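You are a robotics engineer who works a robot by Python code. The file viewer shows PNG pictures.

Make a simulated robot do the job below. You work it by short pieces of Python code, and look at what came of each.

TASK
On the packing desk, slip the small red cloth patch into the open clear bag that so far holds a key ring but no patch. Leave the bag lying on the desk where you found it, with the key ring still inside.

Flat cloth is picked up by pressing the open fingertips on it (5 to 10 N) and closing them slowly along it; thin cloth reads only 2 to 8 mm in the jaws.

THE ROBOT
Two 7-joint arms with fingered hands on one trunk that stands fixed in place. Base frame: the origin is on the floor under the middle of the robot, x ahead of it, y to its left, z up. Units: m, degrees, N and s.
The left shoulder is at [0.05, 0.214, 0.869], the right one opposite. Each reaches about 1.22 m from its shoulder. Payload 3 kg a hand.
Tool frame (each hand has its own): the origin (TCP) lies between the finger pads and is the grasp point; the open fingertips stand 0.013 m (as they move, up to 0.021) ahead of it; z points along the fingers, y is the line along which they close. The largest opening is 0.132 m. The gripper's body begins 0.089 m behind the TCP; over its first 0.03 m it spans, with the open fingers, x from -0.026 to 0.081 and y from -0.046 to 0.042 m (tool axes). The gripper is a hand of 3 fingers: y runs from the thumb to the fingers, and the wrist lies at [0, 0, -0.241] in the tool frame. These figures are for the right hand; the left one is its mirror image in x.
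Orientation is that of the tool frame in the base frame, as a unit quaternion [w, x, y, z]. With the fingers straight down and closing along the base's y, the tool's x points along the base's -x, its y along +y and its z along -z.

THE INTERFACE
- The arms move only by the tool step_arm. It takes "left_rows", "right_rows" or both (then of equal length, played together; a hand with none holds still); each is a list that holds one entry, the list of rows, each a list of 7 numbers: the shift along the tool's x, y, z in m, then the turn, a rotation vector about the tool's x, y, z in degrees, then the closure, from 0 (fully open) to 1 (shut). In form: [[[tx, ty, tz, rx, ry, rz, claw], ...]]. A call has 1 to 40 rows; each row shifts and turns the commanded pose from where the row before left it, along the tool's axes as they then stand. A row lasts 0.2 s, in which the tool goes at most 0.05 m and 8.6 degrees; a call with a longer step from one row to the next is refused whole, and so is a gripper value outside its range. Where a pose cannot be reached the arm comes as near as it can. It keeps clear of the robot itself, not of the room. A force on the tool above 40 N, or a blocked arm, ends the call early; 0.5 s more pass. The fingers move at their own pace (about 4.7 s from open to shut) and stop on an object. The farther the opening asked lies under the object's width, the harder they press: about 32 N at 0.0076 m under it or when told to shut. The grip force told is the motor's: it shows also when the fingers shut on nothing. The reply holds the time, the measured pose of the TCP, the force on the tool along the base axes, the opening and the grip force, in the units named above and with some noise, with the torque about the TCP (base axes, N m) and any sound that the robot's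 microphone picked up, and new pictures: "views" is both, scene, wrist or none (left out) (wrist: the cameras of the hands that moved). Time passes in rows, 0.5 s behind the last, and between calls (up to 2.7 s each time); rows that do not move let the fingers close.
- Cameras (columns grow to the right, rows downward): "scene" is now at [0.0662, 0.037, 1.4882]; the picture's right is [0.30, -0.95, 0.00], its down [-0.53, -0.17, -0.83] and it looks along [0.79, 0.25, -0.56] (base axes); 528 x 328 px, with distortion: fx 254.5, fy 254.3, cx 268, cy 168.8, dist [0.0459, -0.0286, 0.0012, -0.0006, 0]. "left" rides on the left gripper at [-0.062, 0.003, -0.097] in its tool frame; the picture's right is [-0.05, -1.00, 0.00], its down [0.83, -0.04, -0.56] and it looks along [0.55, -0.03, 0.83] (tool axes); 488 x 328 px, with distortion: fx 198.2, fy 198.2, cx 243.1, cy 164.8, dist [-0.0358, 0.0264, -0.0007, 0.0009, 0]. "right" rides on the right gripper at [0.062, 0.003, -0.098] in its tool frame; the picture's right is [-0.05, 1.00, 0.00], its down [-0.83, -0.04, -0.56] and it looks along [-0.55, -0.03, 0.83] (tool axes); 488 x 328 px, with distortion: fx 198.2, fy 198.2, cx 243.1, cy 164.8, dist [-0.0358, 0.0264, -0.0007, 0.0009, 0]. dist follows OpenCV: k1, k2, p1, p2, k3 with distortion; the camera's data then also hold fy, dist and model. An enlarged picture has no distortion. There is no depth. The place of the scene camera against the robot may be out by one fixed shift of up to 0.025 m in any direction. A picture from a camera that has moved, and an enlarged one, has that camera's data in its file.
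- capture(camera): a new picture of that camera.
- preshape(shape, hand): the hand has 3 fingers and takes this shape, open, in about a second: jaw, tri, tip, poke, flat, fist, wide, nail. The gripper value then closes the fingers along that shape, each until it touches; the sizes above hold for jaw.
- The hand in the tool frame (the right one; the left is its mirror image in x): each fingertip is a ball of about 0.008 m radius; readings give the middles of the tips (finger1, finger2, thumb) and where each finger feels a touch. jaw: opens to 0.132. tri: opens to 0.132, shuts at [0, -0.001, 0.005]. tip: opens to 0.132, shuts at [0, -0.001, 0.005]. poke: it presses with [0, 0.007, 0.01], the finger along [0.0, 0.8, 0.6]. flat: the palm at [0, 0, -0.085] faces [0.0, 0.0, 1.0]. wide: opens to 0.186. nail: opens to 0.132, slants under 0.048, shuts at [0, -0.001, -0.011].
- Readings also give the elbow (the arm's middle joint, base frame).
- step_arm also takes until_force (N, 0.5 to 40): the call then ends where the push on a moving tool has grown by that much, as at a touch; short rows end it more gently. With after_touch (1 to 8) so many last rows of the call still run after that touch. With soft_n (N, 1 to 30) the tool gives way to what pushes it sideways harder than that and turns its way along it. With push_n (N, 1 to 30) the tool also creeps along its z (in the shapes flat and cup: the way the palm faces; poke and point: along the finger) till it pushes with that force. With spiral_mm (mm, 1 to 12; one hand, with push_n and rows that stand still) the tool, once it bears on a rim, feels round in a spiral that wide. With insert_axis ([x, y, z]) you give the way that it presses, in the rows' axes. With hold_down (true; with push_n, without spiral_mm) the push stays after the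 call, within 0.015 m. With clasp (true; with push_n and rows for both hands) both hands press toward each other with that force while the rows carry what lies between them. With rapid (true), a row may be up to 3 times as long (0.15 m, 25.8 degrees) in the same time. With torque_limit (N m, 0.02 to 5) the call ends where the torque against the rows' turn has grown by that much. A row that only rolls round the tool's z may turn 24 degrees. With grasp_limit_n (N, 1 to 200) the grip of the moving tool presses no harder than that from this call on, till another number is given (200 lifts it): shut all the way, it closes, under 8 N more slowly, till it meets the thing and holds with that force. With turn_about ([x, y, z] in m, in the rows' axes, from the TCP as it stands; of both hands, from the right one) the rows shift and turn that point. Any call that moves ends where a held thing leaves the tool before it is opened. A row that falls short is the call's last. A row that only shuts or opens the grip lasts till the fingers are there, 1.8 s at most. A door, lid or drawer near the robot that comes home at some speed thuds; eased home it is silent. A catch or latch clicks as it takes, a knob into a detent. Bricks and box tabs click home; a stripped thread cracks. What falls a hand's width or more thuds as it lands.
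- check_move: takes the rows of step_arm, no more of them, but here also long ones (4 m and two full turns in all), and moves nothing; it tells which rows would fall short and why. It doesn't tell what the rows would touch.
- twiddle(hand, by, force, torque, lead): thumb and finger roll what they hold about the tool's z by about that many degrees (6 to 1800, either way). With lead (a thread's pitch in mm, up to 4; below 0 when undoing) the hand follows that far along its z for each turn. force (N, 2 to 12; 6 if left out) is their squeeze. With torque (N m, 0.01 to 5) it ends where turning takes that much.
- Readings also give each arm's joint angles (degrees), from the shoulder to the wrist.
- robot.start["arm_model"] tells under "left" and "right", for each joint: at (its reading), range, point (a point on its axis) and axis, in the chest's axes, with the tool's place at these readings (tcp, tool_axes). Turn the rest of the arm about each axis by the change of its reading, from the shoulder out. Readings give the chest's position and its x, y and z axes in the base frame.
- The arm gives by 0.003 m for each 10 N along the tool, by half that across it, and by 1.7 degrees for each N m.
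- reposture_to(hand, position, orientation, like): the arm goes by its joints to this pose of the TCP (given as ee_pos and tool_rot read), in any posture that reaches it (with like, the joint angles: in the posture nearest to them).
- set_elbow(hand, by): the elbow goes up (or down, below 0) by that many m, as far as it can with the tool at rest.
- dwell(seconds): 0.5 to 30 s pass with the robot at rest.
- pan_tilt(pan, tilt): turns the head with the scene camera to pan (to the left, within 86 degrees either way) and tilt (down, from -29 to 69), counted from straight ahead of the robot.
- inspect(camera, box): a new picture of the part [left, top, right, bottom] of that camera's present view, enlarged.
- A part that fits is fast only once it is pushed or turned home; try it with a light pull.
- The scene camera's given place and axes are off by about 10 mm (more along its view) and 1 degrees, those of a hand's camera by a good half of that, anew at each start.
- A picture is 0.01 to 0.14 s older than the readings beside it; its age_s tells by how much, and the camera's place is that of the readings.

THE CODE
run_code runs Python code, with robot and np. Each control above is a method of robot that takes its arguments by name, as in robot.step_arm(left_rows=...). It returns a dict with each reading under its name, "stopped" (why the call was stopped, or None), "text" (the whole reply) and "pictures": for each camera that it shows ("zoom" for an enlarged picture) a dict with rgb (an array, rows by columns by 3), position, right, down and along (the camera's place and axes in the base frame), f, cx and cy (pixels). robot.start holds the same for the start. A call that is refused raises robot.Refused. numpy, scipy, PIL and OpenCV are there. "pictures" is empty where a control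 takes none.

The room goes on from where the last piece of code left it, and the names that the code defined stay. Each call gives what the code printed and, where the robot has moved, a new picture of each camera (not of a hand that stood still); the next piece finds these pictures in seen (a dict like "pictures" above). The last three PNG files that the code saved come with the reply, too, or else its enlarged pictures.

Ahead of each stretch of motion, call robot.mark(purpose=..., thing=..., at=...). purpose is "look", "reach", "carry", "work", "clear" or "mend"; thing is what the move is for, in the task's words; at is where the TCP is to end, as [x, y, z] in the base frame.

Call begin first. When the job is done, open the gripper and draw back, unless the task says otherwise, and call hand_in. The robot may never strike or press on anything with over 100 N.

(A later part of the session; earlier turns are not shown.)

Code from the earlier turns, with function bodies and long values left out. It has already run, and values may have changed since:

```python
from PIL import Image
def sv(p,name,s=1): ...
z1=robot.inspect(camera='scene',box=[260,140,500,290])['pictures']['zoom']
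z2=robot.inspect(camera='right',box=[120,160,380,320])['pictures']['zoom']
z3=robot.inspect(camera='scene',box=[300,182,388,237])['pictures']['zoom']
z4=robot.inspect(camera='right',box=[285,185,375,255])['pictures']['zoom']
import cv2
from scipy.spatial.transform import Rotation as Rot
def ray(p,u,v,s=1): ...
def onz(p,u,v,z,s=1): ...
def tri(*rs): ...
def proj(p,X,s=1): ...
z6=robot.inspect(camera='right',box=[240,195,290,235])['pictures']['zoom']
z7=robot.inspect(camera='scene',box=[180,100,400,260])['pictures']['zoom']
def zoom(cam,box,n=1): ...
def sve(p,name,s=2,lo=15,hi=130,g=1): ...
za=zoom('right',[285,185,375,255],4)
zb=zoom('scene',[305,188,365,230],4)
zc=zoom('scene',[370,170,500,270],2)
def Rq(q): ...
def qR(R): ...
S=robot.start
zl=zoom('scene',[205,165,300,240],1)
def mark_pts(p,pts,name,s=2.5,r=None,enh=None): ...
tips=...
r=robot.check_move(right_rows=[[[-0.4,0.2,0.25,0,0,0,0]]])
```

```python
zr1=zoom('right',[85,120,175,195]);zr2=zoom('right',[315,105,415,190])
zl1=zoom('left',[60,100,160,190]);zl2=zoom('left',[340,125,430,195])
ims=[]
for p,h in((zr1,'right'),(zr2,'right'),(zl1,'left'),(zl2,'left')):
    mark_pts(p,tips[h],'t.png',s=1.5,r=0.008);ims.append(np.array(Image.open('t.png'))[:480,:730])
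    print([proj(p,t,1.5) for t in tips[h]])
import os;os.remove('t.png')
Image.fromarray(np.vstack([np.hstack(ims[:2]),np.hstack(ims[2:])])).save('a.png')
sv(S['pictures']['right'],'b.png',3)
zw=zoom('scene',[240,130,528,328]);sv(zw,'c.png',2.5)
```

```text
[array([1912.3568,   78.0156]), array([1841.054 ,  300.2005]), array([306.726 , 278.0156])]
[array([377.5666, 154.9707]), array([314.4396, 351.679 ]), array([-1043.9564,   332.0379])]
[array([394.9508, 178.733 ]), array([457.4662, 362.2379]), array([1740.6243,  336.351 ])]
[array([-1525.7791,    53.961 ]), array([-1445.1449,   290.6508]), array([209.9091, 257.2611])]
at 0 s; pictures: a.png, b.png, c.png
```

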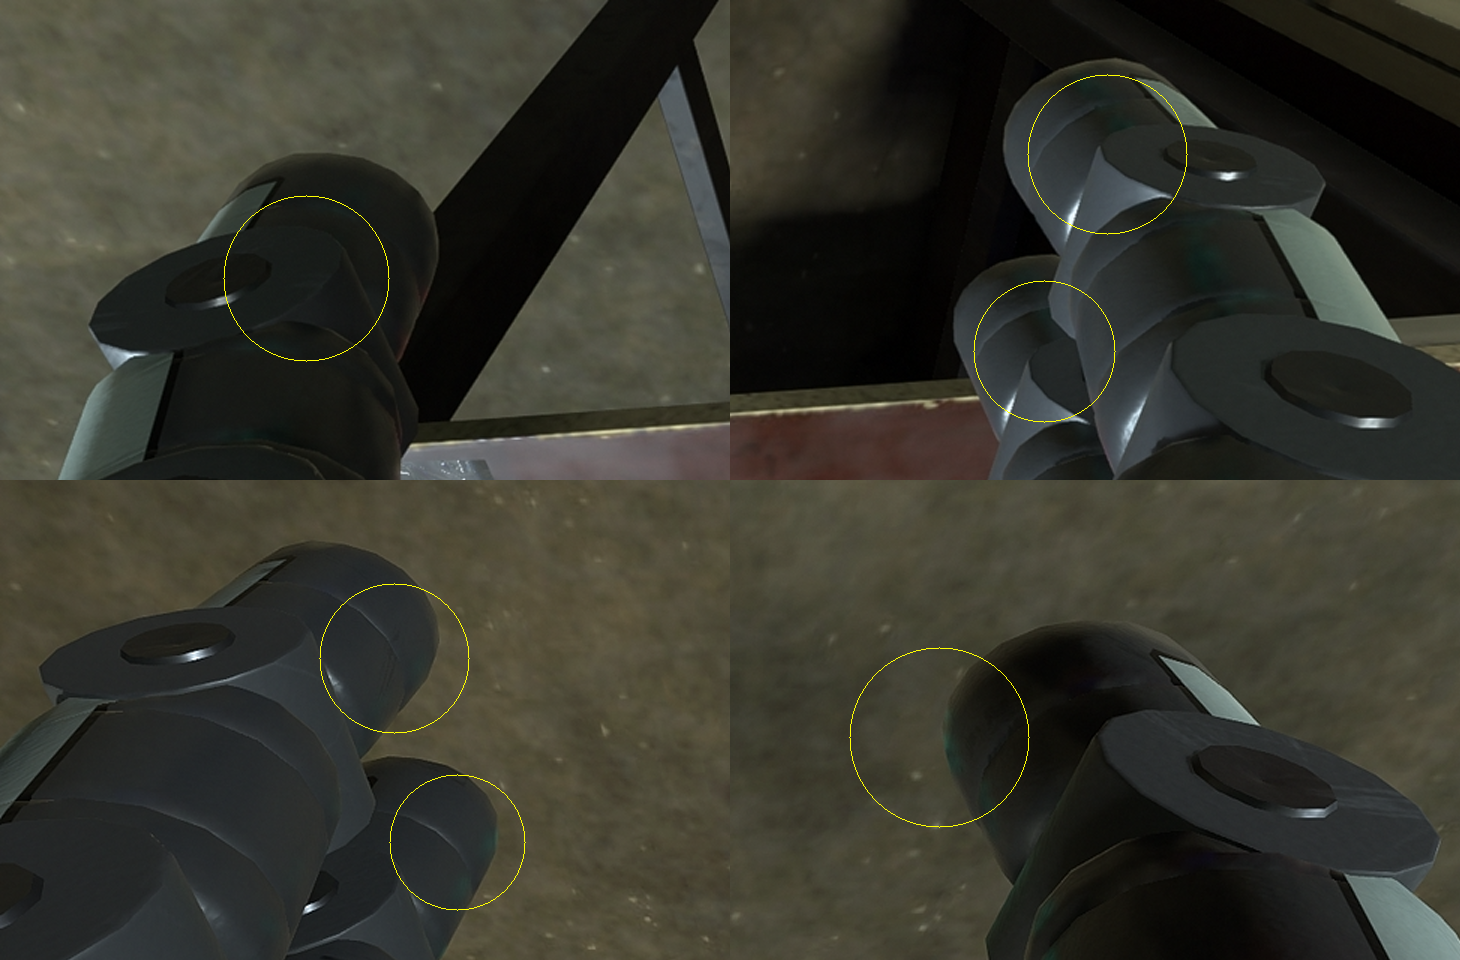

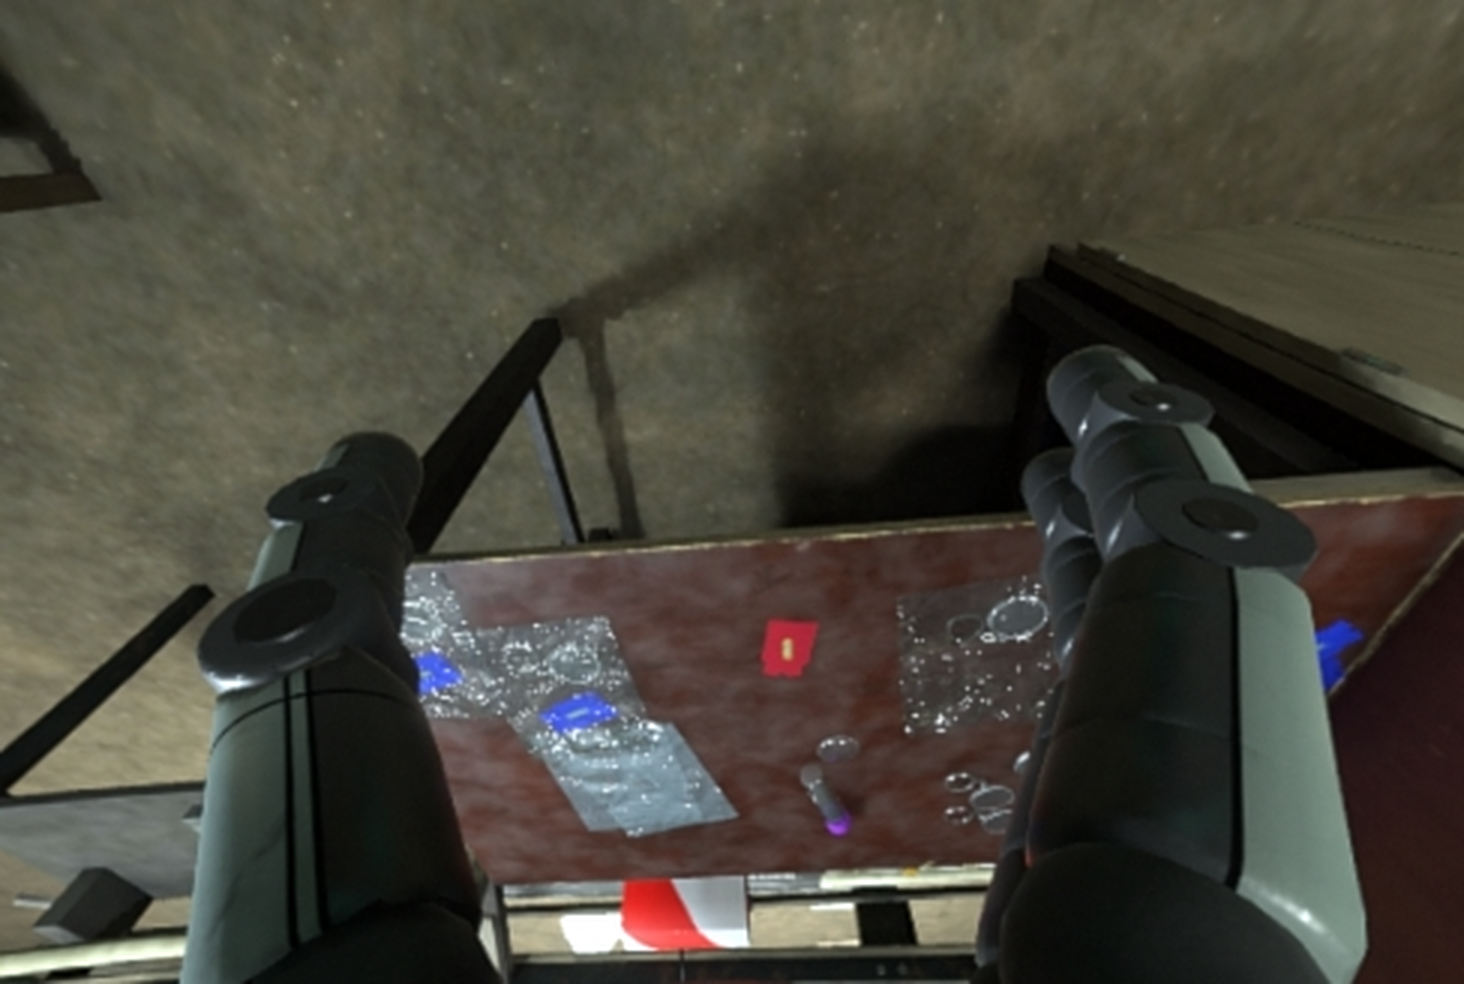

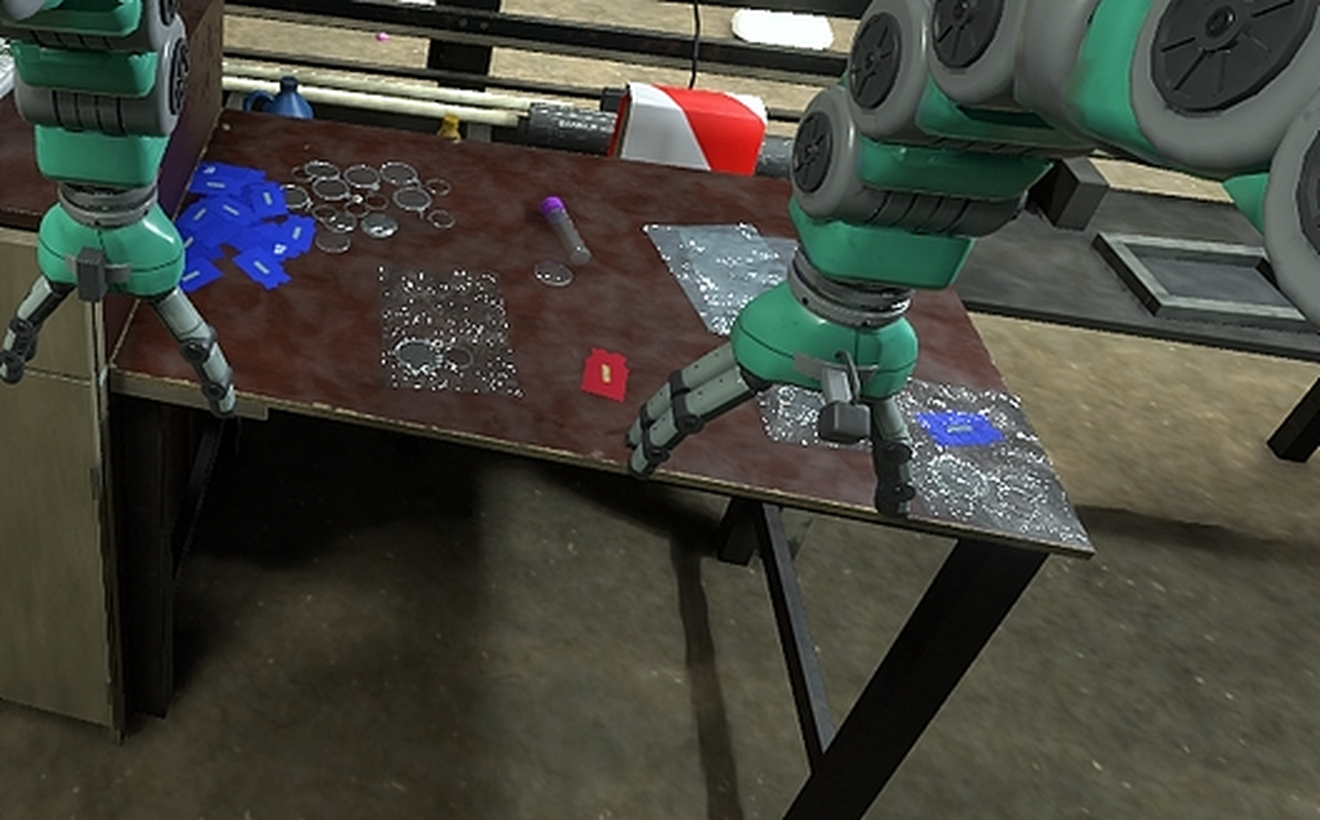

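```python
from scipy.optimize import least_squares
CAL={'scene':np.zeros(6),'right':np.zeros(6),'left':np.zeros(6)}
def cor(p,cam,c=None):
    c=CAL[cam] if c is None else c
    M=np.array([p['right'],p['down'],p['along']],float).T
    q=dict(p);q['position']=np.array(p['position'])+M@c[:3]
    M2=M@Rot.from_rotvec(c[3:]).as_matrix()
    q['right'],q['down'],q['along']=M2.T;return q
R0=S['pictures']['right']
known=[('scene',zc,2.5,(206,596),tips['right'][0],.0015),('scene',zc,2.5,(199,543),tips['right'][1],.0015),('scene',zc,2.5,(703,669),tips['right'][2],.002),
('scene',zl,2.5,(420,540),tips['left'][0],.0015),('scene',zl,2.5,(383,596),tips['left'][1],.0015),('scene',zl,2.5,(938,683),tips['left'][2],.002),
('right',zr1,1.5,(332,252),tips['right'][2],.002),('right',zr2,1.5,(372,152),tips['right'][0],.001),('right',zr2,1.5,(305,336),tips['right'][1],.001),
('left',zl1,1.5,(340,150),tips['left'][0],.001),('left',zl1,1.5,(415,356),tips['left'][1],.001),('left',zl2,1.5,(330,247),tips['left'][2],.002)]
desk=[[('scene',z3,2.5,a),('right',z4,2.5,b)] for a,b in[((743,638),(244,163)),((522,503),(512,278)),((380,497),(714,238)),((451,456),(602,319))]]
desk+=[[('scene',z3,2.5,a),('right',z6,2,b)] for a,b in[((963,620),(608,205)),((1112,661),(346,187)),((1001,472),(521,488)),((1125,507),(308,476))]]
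desk+=[[('scene',z3,2.5,(862,204)),('right',z2,2,(598,360))],[('scene',z3,2.5,(1184,37)),('right',z2,2,(474,445))],[('scene',z1,2,(316,187)),('right',z2,2,(750,404))],[('scene',z1,2,(313,154)),('right',z2,2,(748,445))],[('scene',zc,2.5,(120,573)),('right',z2,2,(556,107))]]
floor=[[('scene',zw,2.5,(121,742)),('right',R0,3,(1050,246))],[('scene',zw,2.5,(166,716)),('right',R0,3,(1016,281))]]
ZD=0.72;ZFIX=None
def fit():
    global ZD,DP
    def un(x):return {'scene':x[0:6],'right':x[6:12],'left':x[12:18]},x[18],x[19:].reshape(-1,2)
    def res(x):
        C,zd,P=un(x);r=[]
        for k,sp,sr in(('scene',.015,1),('right',.005,.6),('left',.005,.6)):
            r+=list(C[k][:3]/sp)+list(C[k][3:]/np.radians(sr))
        for cam,p,s,uv,X,sg in known:
            o,d=ray(cor(p,cam,C[cam]),*uv,s);r+=list(np.cross(X-o,d)/sg)
        for i,obs in enumerate(desk+floor):
            X=np.r_[P[i],zd if i<len(desk) else 0]
            for cam,p,s,uv in obs:
                o,d=ray(cor(p,cam,C[cam]),*uv,s);r+=list(np.cross(X-o,d)/(.001 if i<len(desk) else .005))
        if ZFIX:r.append((zd-ZFIX)/.0007)
        return np.array(r)
    P0=[onz(cor(o[0][1],o[0][0]),*o[0][3],ZD if i<len(desk) else 0,o[0][2])[:2] for i,o in enumerate(desk+floor)]
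    x0=np.r_[CAL['scene'],CAL['right'],CAL['left'],ZD,np.ravel(P0)]
    s=least_squares(res,x0,loss='soft_l1',x_scale=.01)
    C,ZD,DP=un(s.x);CAL.update(C)
    cov=np.linalg.inv(s.jac.T@s.jac)
    print('cost',s.cost,'zd',ZD,'+-',cov[18,18]**.5,'maxres',np.abs(s.fun).max())
    for k in C:print(k,C[k][:3],np.degrees(C[k][3:]))
    print(DP)
fit()
for n,uv in dict(FL=(237,174),FR=(662,203),NR=(743,638),NL=(256,602)).items():print(n,onz(cor(z3,'scene'),*uv,ZD,2.5))
print(tri(ray(cor(z3,'scene'),662,203,2.5),ray(cor(z4,'right'),280,703,2.5)))
```

```text
cost 9.103194135876697 zd 0.7031567579271201 +- 0.003405694191884392 maxres 2.1961081219631633
scene [ 0.0121 -0.0115  0.019 ] [0.4142 0.1535 0.0415]
right [-0.0024 -0.001  -0.0034] [-1.1506  0.433   0.0987]
left [-0.0018  0.0007  0.011 ] [-0.0206 -0.065  -0.0312]
[[ 0.9203 -0.0619]
 [ 0.9567  0.0012]
 [ 0.9461  0.0414]
 [ 0.9704  0.0233]
 [ 0.9469 -0.1218]
 [ 0.9424 -0.1614]
 [ 1.0128 -0.1323]
 [ 1.0085 -0.1668]
 [ 1.1287 -0.0906]
 [ 1.2564 -0.193 ]
 [ 1.1983  0.0444]
 [ 1.2664  0.0555]
 [ 0.8634 -0.1359]
 [ 0.8183  0.348 ]
 [ 0.8732  0.3022]]
FL [1.0838 0.1042 0.7032]
FR [ 1.1104 -0.0288  0.7032]
NR [ 0.9206 -0.0629  0.7032]
NL [0.8933 0.0695 0.7032]
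(array([ 1.1044, -0.0284,  0.7076]), [0.00014433871925748583, 0.00014433871925719765])
at 0 s; pictures: none, as the robot has not moved
```

```python
ST=dict(S)
def pose(h): return np.array(ST[h+'_ee_pos'],float),Rq(ST[h+'_tool_rot'])
def ori(yaw,tilt,roll):
    # fingers down, leaned outward by tilt toward azimuth yaw, then rolled about the tool z
    Rd=np.diag([-1.,1,-1])
    return Rot.from_euler('z',yaw,degrees=True).as_matrix()@Rot.from_euler('y',-tilt,degrees=True).as_matrix()@Rd@Rot.from_euler('z',roll,degrees=True).as_matrix()
def row(p0,R0_,p1,R1,c):
    return list(map(float,np.r_[R0_.T@(np.array(p1)-p0),np.degrees(Rot.from_matrix(R0_.T@R1).as_rotvec()),c]))
def chk(h,wps,c=0):
    p,R=pose(h);rows=[]
    for p1,R1 in wps:
        rows.append(row(p,R,p1,R1,c));p,R=np.array(p1),R1
    return robot.check_move(**{h+'_rows':[rows]})['text']
import time
def mintilt(h,P,yaw=None,roll=0):
    sy=.214 if h=='left' else -.214
    if yaw is None:yaw=np.degrees(np.arctan2(P[1]-sy,P[0]-.05))
    for t in range(0,91,5):
        if 'short' not in chk(h,[(P,ori(yaw,t,roll))]).split('\n')[0].replace('would fall short: no','').replace('would fall short: none',''):return t
t0=time.time()
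print(chk('right',[([.8,-.2,.8],ori(0,20,0))]),time.time()-t0)
print(chk('right',[([.977,-.145,.715],ori(4,25,0))]),time.time()-t0)
print(chk('right',[([.977,-.145,.715],ori(4,35,0))]),time.time()-t0)
print(chk('right',[([.977,-.145,.715],ori(4,45,0))]),time.time()-t0)
print(chk('left',[([1.09,.04,.715],ori(-10,65,0))]),time.time()-t0)
```

```text
every row is in reach
right fingertips at the last pose, as now bent (base frame): [[0.79, -0.125, 0.792], [0.812, -0.125, 0.8], [0.801, -0.274, 0.797]] 0.12813401222229004
every row is in reach
right fingertips at the last pose, as now bent (base frame): [[0.962, -0.07, 0.706], [0.984, -0.069, 0.717], [0.983, -0.218, 0.712]] 0.2649805545806885
every row is in reach
right fingertips at the last pose, as now bent (base frame): [[0.964, -0.07, 0.705], [0.984, -0.069, 0.719], [0.984, -0.218, 0.713]] 0.39914917945861816
every row is in reach
right fingertips at the last pose, as now bent (base frame): [[0.966, -0.07, 0.704], [0.983, -0.069, 0.721], [0.984, -0.218, 0.713]] 0.5366885662078857
left hand would fall short: row 1 (row 1: joint 2 at its end (1 is at the shoulder); short by 0.004 m and 0.0 degrees; no clear posture reaches the last pose from here)
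left fingertips at the last pose, as now bent (base frame): [[1.112, 0.111, 0.724], [1.102, 0.113, 0.703], [1.08, -0.035, 0.714]] 1.0956249237060547
at 0 s; pictures: scene
```

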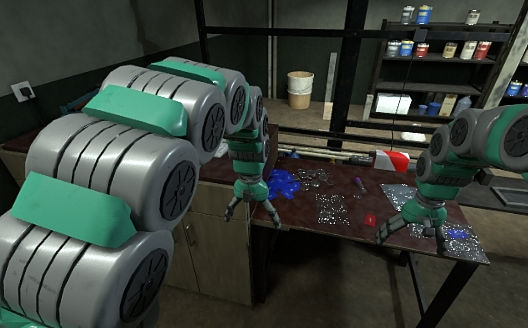

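```python
def ok(h,P,R):return chk(h,[(P,R)]).startswith('every')
def mintilt(h,P,yaw=None,roll=0):
    sy=.214 if h=='left' else -.214
    if yaw is None:yaw=np.degrees(np.arctan2(P[1]-sy,P[0]-.05))
    lo,hi=-16,48
    if not ok(h,P,ori(yaw,hi,roll)):
        return 55 if ok(h,P,ori(yaw,55,roll)) else None
    while hi-lo>2:
        m=(lo+hi)//2
        if ok(h,P,ori(yaw,m,roll)):hi=m
        else:lo=m
    return hi
t0=time.time()
for h,P in [('right',[.977,-.145,.715]),('right',[.95,-.145,.715]),('right',[.9,0,.715]),('right',[1.0,0,.715]),('right',[1.08,0.03,.715]),('left',[.91,0,.715]),('left',[1.0,0.02,.715]),('left',[1.07,0.035,.715]),('right',[.95,0,.9]),('right',[.9,0,.9]),('left',[1.07,0.035,.8])]:
    print(h,P,mintilt(h,P),round(time.time()-t0))
```

```text
right [0.977, -0.145, 0.715] 24 2
right [0.95, -0.145, 0.715] 18 3
right [0.9, 0, 0.715] 14 4
right [1.0, 0, 0.715] 34 6
right [1.08, 0.03, 0.715] None 7
left [0.91, 0, 0.715] 16 9
left [1.0, 0.02, 0.715] 34 10
left [1.07, 0.035, 0.715] 55 11
right [0.95, 0, 0.9] 26 12
right [0.9, 0, 0.9] 16 14
left [1.07, 0.035, 0.8] 55 15
at 0 s; pictures: scene
```

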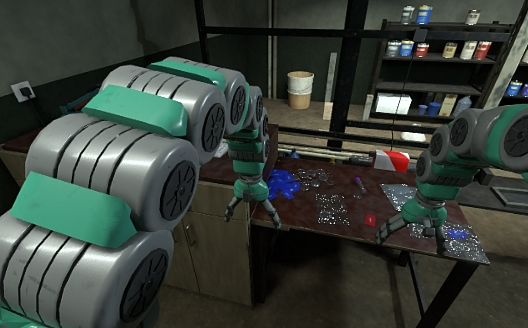

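```python
from scipy.spatial.transform import Slerp
CL={'left':0.,'right':0.}
def upd(r):
    for k,v in r.items():
        if k not in('pictures','text'):ST[k]=v
    return r
def rep(r,hs=('left','right')):
    print('stopped:',r['stopped'],'t',r.get('clock'))
    for h in hs:
        print(h,{k[len(h)+1:]:v for k,v in r.items() if k.startswith(h) and 'elbow' not in k})
    ex={k:v for k,v in r.items() if not k.startswith(('left','right','chest','head','pictures','text','clock','stopped'))}
    if ex:print(ex)
def path(h,wps,n=None,v=.03,w=6,c=None,ease=True,start=None):
    p,R=pose(h) if start is None else start
    P=[p]+[np.array(a,float) for a,_ in wps];Rs=[R]+[b for _,b in wps]
    L=[max(np.linalg.norm(P[i+1]-P[i])/v,np.degrees(Rot.from_matrix(Rs[i].T@Rs[i+1]).magnitude())/w,1e-3) for i in range(len(wps))]
    T=np.r_[0,np.cumsum(L)]
    if n is None:n=max(1,int(np.ceil(T[-1]))+(2 if ease else 0))
    wt=np.ones(n)
    if ease and n>=5:wt[[0,-1]]=.33;wt[[1,-2]]=.67
    ts=np.minimum(np.cumsum(wt)/wt.sum()*T[-1],T[-1])
    sl=Slerp(T,Rot.from_matrix(np.array(Rs)));rows=[]
    c1=CL[h] if c is None else c
    for i,t in enumerate(ts):
        p1=np.array([np.interp(t,T,[q[k] for q in P]) for k in range(3)]);R1=sl(t).as_matrix()
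        rows.append(row(p,R,p1,R1,CL[h]+(c1-CL[h])*(i+1)/n));p,R=p1,R1
    return rows
def step(left=None,right=None,quiet=False,**kw):
    if left:kw['left_rows']=[left]
    if right:kw['right_rows']=[right]
    r=upd(robot.step_arm(**kw))
    if left:CL['left']=left[-1][6]
    if right:CL['right']=right[-1][6]
    if not quiet:rep(r,[h for h,x in(('left',left),('right',right)) if x])
    return r
P=[.90,.06,.81];R=ori(-10,50,0)
rows=path('left',[(P,R)]);print(len(rows),robot.check_move(left_rows=[rows])['text'])
robot.mark(purpose='reach',thing='the open clear bag with the key ring',at=P)
r=step(left=rows)
L1=robot.capture(camera='left')['pictures']['left'];sv(L1,'a.png',3)
```

```text
15 every row is in reach
left fingertips at the last pose, as now bent (base frame): [[0.924, 0.131, 0.817], [0.908, 0.133, 0.798], [0.889, -0.014, 0.808]]
stopped: None t 3.5
left {'ee_pos': [0.8988, 0.0583, 0.8127], 'tool_rot': [0.419, 0.081, 0.903, -0.038], 'force': [0.0, 0.1, -0.5], 'torque': [-0.03, -0.01, 0.02], 'width': 0.1319, 'finger_force': 0.1, 'shape': 'jaw', 'fingertips': [[-0.0114, 0.0739, 0.005], [0.0118, 0.0736, 0.0047], [-0.0004, -0.0742, 0.0036]], 'joint angles': [-16.2, 18.9, 5.8, 20.3, 8.1, -2.7, 74.7], "joints allow a turn about the tool's z of": [360.0, -260.0]}
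at 4 s; pictures: scene, left, a.png
```

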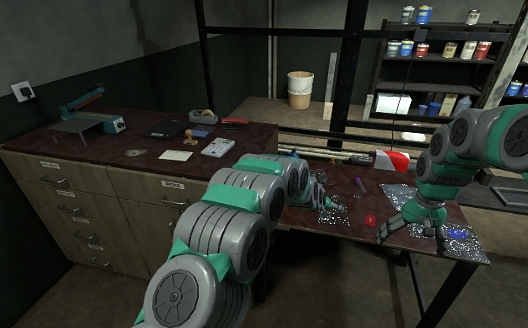

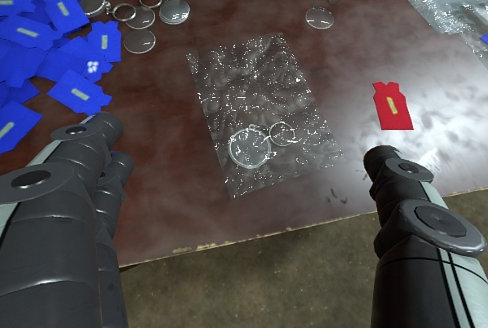

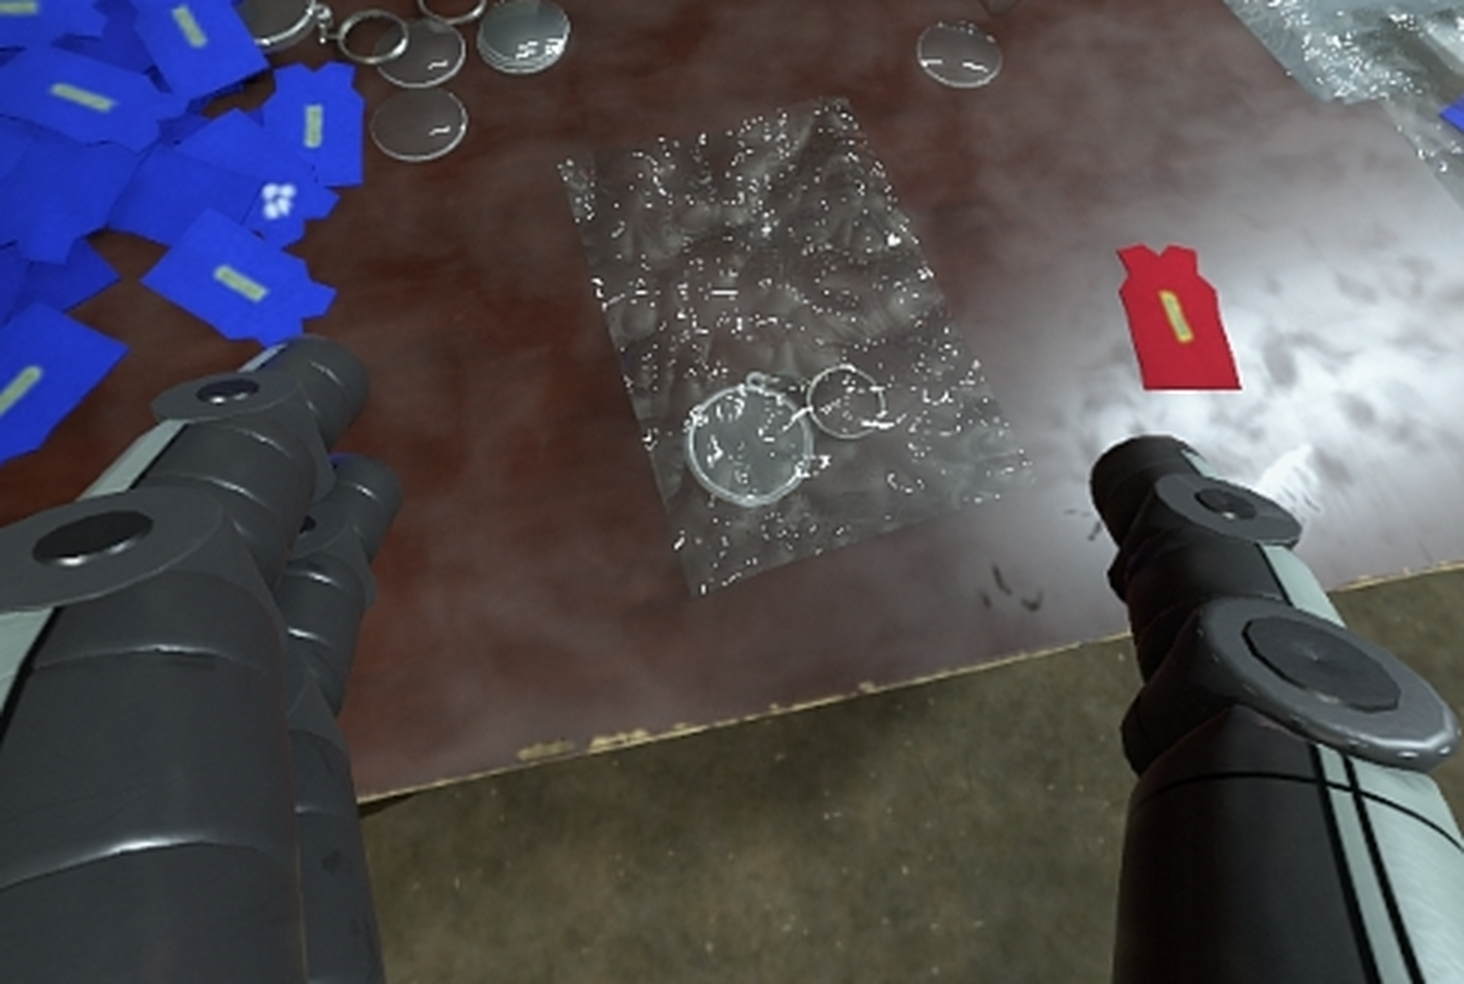

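```python
la=zoom('left',[175,20,305,100],3);lb=zoom('left',[210,115,355,210],3);lc=zoom('left',[150,20,380,210],3)
sve(la,'a.png',3,20,130);sve(lb,'b.png',3,30,160);sve(lc,'c.png',3,20,150)
```

```text
at 4 s; pictures: a.png, b.png, c.png
```

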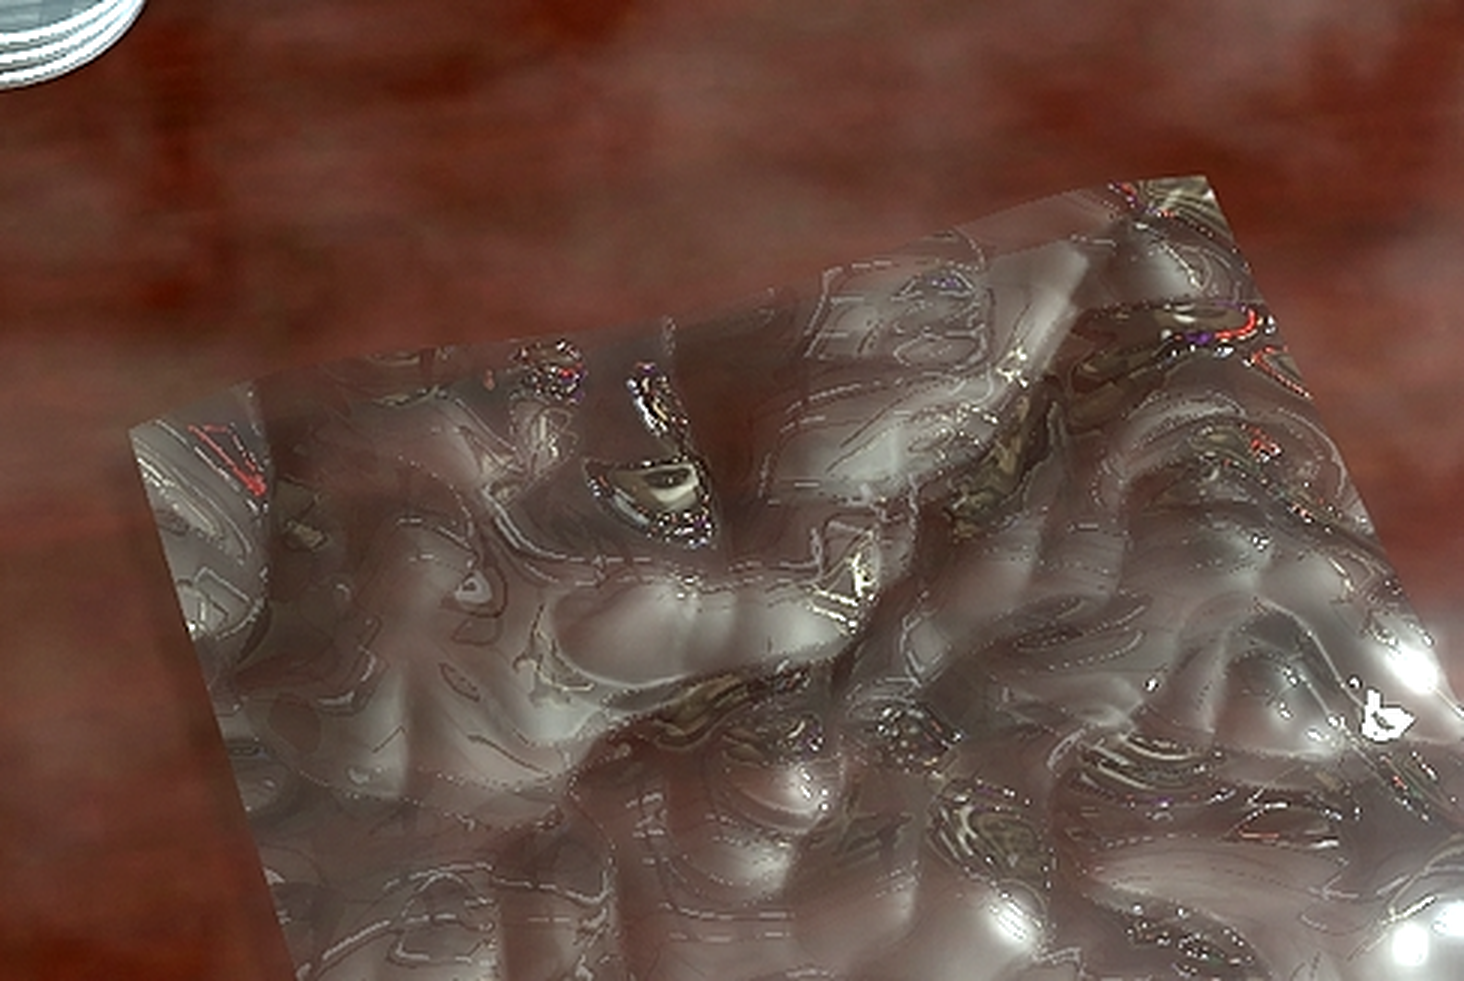

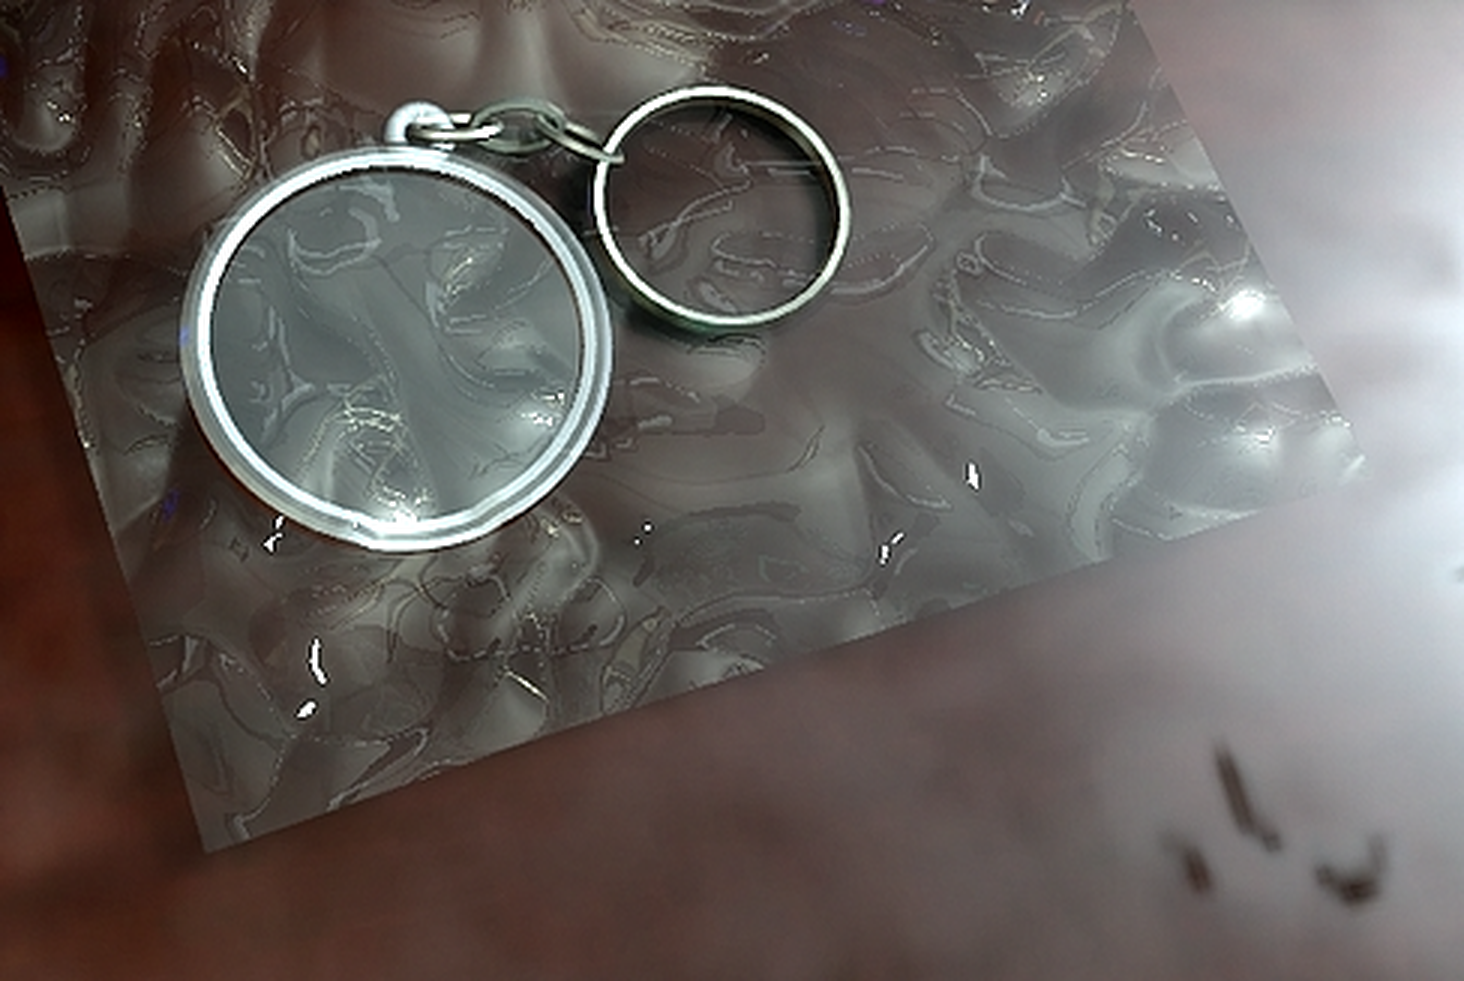

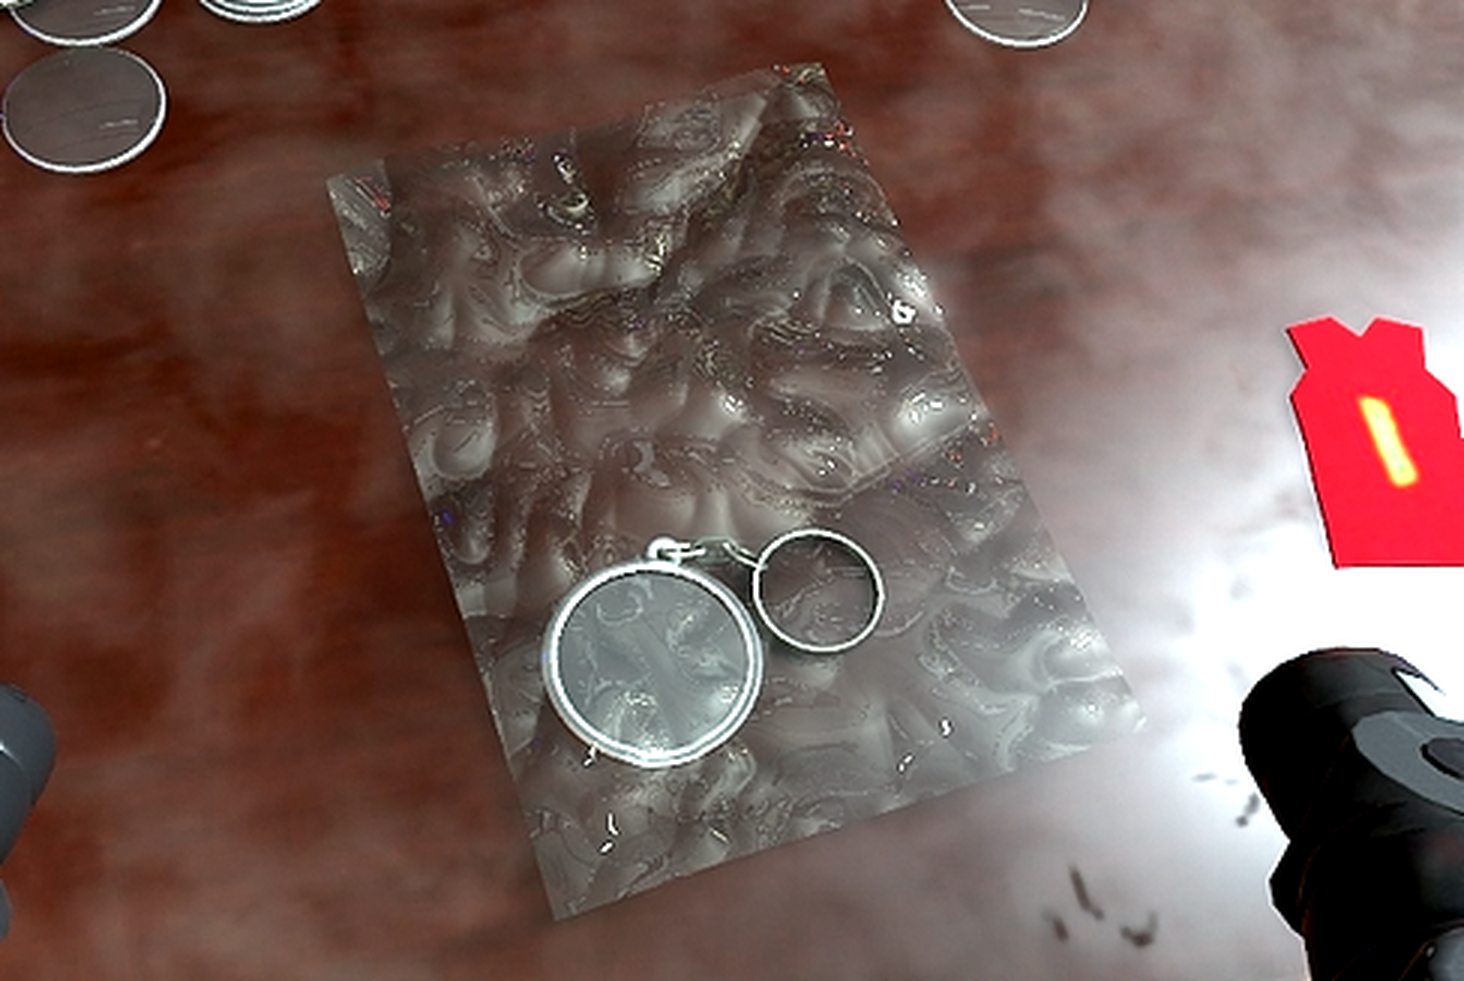

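```python
desk[0].append(('left',lb,3,(1371,472)))
desk[1].append(('left',lb,3,(722,206)))
desk[2].append(('left',lb,3,(397,350)))
desk[3].append(('left',lb,3,(520,127)))
desk[4].append(('left',L1,3,(1143,388)))
desk[5].append(('left',L1,3,(1241,389)))
desk[6].append(('left',L1,3,(1117,250)))
desk[7].append(('left',L1,3,(1196,251)))
desk[8].append(('left',L1,3,(959,54)))
desk.append([('scene',z3,2.5,(256,602)),('left',lb,3,(206,854))])
desk.append([('scene',z3,2.5,(74,88)),('left',L1,3,(419,124))])
fit()
for obs in desk:
    print(tri(*[ray(cor(p,c),*uv,s) for c,p,s,uv in obs]))
print('FR',tri(ray(cor(z3,'scene'),662,203,2.5),ray(cor(z4,'right'),280,703,2.5),ray(cor(la,'left'),1205,176,3)))
print('FL',tri(ray(cor(z3,'scene'),237,174,2.5),ray(cor(la,'left'),129,430,3)))
# far edge on the desk plane as seen by each camera
for nm,p,c,s,pts in[('left',la,'left',3,[(129,430),(250,378),(380,345),(550,330),(670,315),(825,270),(960,226),(1100,185),(1205,176)]),
 ('scene',zb,'scene',2.5,[(280,110),(340,110),(420,115),(490,128),(560,137),(630,138),(700,137),(770,138),(835,148)]),
 ('right',za,'right',2.5,[(785,650),(700,653),(600,655),(520,660),(440,675),(360,695),(320,702),(280,703)])]:
    print(nm);print(np.array([onz(cor(p,c),*uv,ZD,s) for uv in pts])[:,:2].T)
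```

```text
cost 17.794164582278285 zd 0.7034514779295807 +- 0.0021191560269986144 maxres 2.2323288464617397
scene [ 0.0127 -0.0114  0.0192] [ 0.3942  0.1029 -0.0087]
right [-0.0024 -0.001  -0.0033] [-1.158   0.4638 -0.0105]
left [-0.0021  0.0008  0.0104] [0.0367 0.174  0.0757]
[[ 0.917  -0.0624]
 [ 0.9564  0.0017]
 [ 0.9448  0.0417]
 [ 0.9696  0.0235]
 [ 0.9474 -0.1211]
 [ 0.9422 -0.1608]
 [ 1.0127 -0.1315]
 [ 1.0082 -0.1662]
 [ 1.1288 -0.0898]
 [ 1.2558 -0.192 ]
 [ 1.1973  0.0451]
 [ 1.2653  0.0562]
 [ 0.8631 -0.1356]
 [ 0.8919  0.07  ]
 [ 1.1122  0.1632]
 [ 0.8175  0.3478]
 [ 0.8725  0.3021]]
(array([ 0.9144, -0.0621,  0.7086]), [0.0002902807091353536, 0.000467334124965819, 0.0005323421559944294])
(array([0.9567, 0.0017, 0.7029]), [5.830902974066038e-05, 0.00020747355514939378, 0.0001692744172340011])
(array([0.9442, 0.0416, 0.7044]), [0.0005893569426148335, 0.0004100620540319747, 0.0005920296409037438])
(array([0.9693, 0.0235, 0.7038]), [0.00016577353701832472, 0.00018758373339796346, 0.0001214353752593697])
(array([ 0.9485, -0.1214,  0.7018]), [0.00046635720767053163, 0.0003754316291807565, 0.00014567880488736926])
(array([ 0.9424, -0.1609,  0.7032]), [0.000268743550626374, 0.00022851449569171004, 5.452536334919624e-05])
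(array([ 1.0132, -0.1317,  0.7029]), [0.00033557259736314275, 0.0002528951739071726, 0.0001072663085801718])
(array([ 1.0081, -0.1662,  0.7035]), [0.00021095534969890888, 0.0001841394671297801, 4.418472635391696e-05])
(array([ 1.1297, -0.0899,  0.7026]), [0.0001923339274582882, 0.0007833471837656058, 0.0006548194805586821])
(array([ 1.2506, -0.1915,  0.7066]), [4.139468898407154e-05, 4.139468898421123e-05])
(array([1.1998, 0.0456, 0.7017]), [6.0462041634687795e-05, 6.046204163469895e-05])
(array([1.2656, 0.0563, 0.7032]), [0.00019922373346405078, 0.00019922373346407105])
(array([ 0.866 , -0.1357,  0.7001]), [0.0002798662055687924, 0.00027986620556857674])
(array([0.8914, 0.07  , 0.7047]), [0.0003593483451942292, 0.0003593483451942243])
(array([1.118 , 0.1646, 0.6986]), [9.342165310611521e-05, 9.34216531064677e-05])
FR (array([ 1.1035, -0.0278,  0.708 ]), [0.00020857632243175618, 0.0001377393627768197, 7.088474122528951e-05])
FL (array([1.09  , 0.1047, 0.6975]), [0.0005614891357200678, 0.000561489135720075])
left
[[ 1.0835  1.0896  1.0928  1.093   1.0938  1.0987  1.1038  1.1085  1.1086]
 [ 0.1032  0.0888  0.0733  0.0532  0.0387  0.0192  0.0018 -0.0166 -0.0299]]
scene
[[ 1.0832  1.0878  1.0918  1.092   1.0937  1.0986  1.1042  1.1091  1.11  ]
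 [ 0.1043  0.0901  0.0709  0.0537  0.0368  0.0203  0.0038 -0.0127 -0.0283]]
right
[[ 1.092   1.0926  1.0926  1.094   1.0997  1.1076  1.1103  1.1104]
 [ 0.0963  0.0755  0.0509  0.0314  0.0127 -0.006  -0.0156 -0.0257]]
at 4 s; pictures: none, as the robot has not moved
```

```python
for x in (1.05,1.06,1.067):
    y=0.038-(1.092-x)*0.176
    for yaw in(-5,3,10):
        print(x,yaw,[t for t in range(42,64,3) if ok('left',[x,y,.716],ori(yaw,t,12))])
def lean(A,pitch,l):
    ax=np.array([np.cos(np.radians(A)),np.sin(np.radians(A)),0])
    return Rot.from_rotvec(ax*np.radians(l)).as_matrix()@ori(A,pitch,0)
for P in([.92,-.03,.77],[.94,-.03,.77],[.90,-.03,.77]):
  for A in(-80,-95,-110):
    print(P,A,[l for l in range(0,61,10) if ok('left',P,lean(A,50,l))])
for P in([.92,-.02,.735],[.90,-.12,.735]):
  for yaw in(50,60,70,80):
    print(P,yaw,[t for t in(45,55,65) if chk('right',[([.8,-.17,.86],ori(0,25,90)),([.92,-.15,.78],ori(0,55,170)),(P,ori(yaw,t,170))]).startswith('every')])
```

```text
1.05 -5 [48, 51, 54, 57, 60, 63]
1.05 3 [51, 54, 57, 60, 63]
1.05 10 [54, 57, 60, 63]
1.06 -5 [51, 54, 57, 60, 63]
1.06 3 [54, 57, 60, 63]
1.06 10 [60, 63]
1.067 -5 [54, 57, 60, 63]
1.067 3 [57, 60, 63]
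1.067 10 []
[0.92, -0.03, 0.77] -80 [10, 20, 30, 40, 50, 60]
[0.92, -0.03, 0.77] -95 [30, 40, 50, 60]
[0.92, -0.03, 0.77] -110 [60]
[0.94, -0.03, 0.77] -80 [20, 30, 40, 50, 60]
[0.94, -0.03, 0.77] -95 [40, 50, 60]
[0.94, -0.03, 0.77] -110 []
[0.9, -0.03, 0.77] -80 [0, 10, 20, 30, 40, 50, 60]
[0.9, -0.03, 0.77] -95 [20, 30, 40, 50, 60]
[0.9, -0.03, 0.77] -110 [40, 50, 60]
[0.92, -0.02, 0.735] 50 [45, 55, 65]
[0.92, -0.02, 0.735] 60 [45, 55, 65]
[0.92, -0.02, 0.735] 70 [55, 65]
[0.92, -0.02, 0.735] 80 []
[0.9, -0.12, 0.735] 50 [45, 55, 65]
[0.9, -0.12, 0.735] 60 [45, 55, 65]
[0.9, -0.12, 0.735] 70 [45, 55, 65]
[0.9, -0.12, 0.735] 80 []
at 4 s; pictures: scene
```

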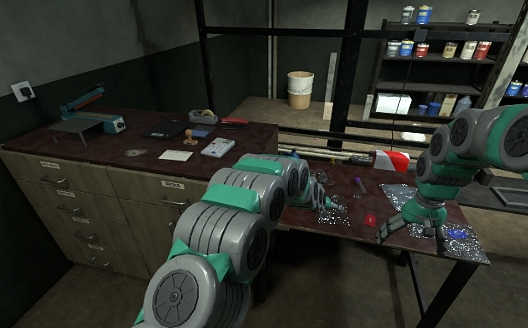

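```python
print([ (t,ok('left',[1.058,.032,.704],ori(2,t,25))) for t in(55,57,59)])
PL=[1.052,.032,.742];RL=ori(2,57,9)
PR=[.93,-.143,.775];RR=ori(-6,50,165)
n=30
rr=path('right',[([.80,-.17,.87],ori(0,25,85)),(PR,RR)],n=n,c=.72)
rl=path('left',[(PL,RL)],n=n,c=.6)
print(np.abs(np.linalg.norm(np.array(rr)[:,3:6],axis=1)).max())
t=robot.check_move(left_rows=[rl],right_rows=[rr])['text'];print(t)
if t.startswith('every'):
    robot.mark(purpose='reach',thing='the top film at the mouth of the clear bag (left hand) and the red patch (right hand)',at=PL)
    r=step(left=rl,right=rr)
    L2=robot.capture(camera='left')['pictures']['left'];sv(L2,'a.png',3)
    R2=robot.capture(camera='right')['pictures']['right'];sv(R2,'b.png',3)
    s2=zoom('scene',[290,160,420,245]);sv(s2,'c.png',2.5)
```

```text
[(55, True), (57, True), (59, True)]
6.321742100677767
every row is in reach
left fingertips at the last pose, as now bent (base frame): [[1.067, 0.106, 0.758], [1.054, 0.109, 0.738], [1.052, -0.04, 0.729]]
right fingertips at the last pose, as now bent (base frame): [[0.946, -0.212, 0.796], [0.93, -0.216, 0.779], [0.927, -0.068, 0.759]]
stopped: None t 10.6
left {'ee_pos': [1.0538, 0.0346, 0.7426], 'tool_rot': [0.475, 0.052, 0.877, 0.046], 'force': [-0.3, -0.5, -0.1], 'torque': [-0.01, 0.02, -0.02], 'width': 0.0533, 'finger_force': 0.1, 'shape': 'jaw', 'fingertips': [[-0.0125, 0.034, 0.0052], [0.0117, 0.0337, 0.0039], [-0.0001, -0.0357, 0.004]], 'joint angles': [-7.5, 31.5, -4.8, 3.7, 131.2, -7.4, -42.3], "joints allow a turn about the tool's z of": [130.0, -240.0]}
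right {'ee_pos': [0.9301, -0.1424, 0.7759], 'tool_rot': [0.079, 0.904, 0.071, 0.415], 'force': [0.6, 0.1, 1.0], 'torque': [0.0, 0.0, -0.01], 'width': 0.0359, 'finger_force': 0.0, 'shape': 'jaw', 'fingertips': [[0.012, 0.0268, 0.0067], [-0.0128, 0.0274, 0.0066], [0.0007, -0.0268, 0.0043]], 'joint angles': [37.8, 23.2, -34.4, 9.9, -34.1, 7.5, 145.2], "joints allow a turn about the tool's z of": [30.0, -360.0]}
at 11 s; pictures: scene, right, left, a.png, b.png, c.png
```

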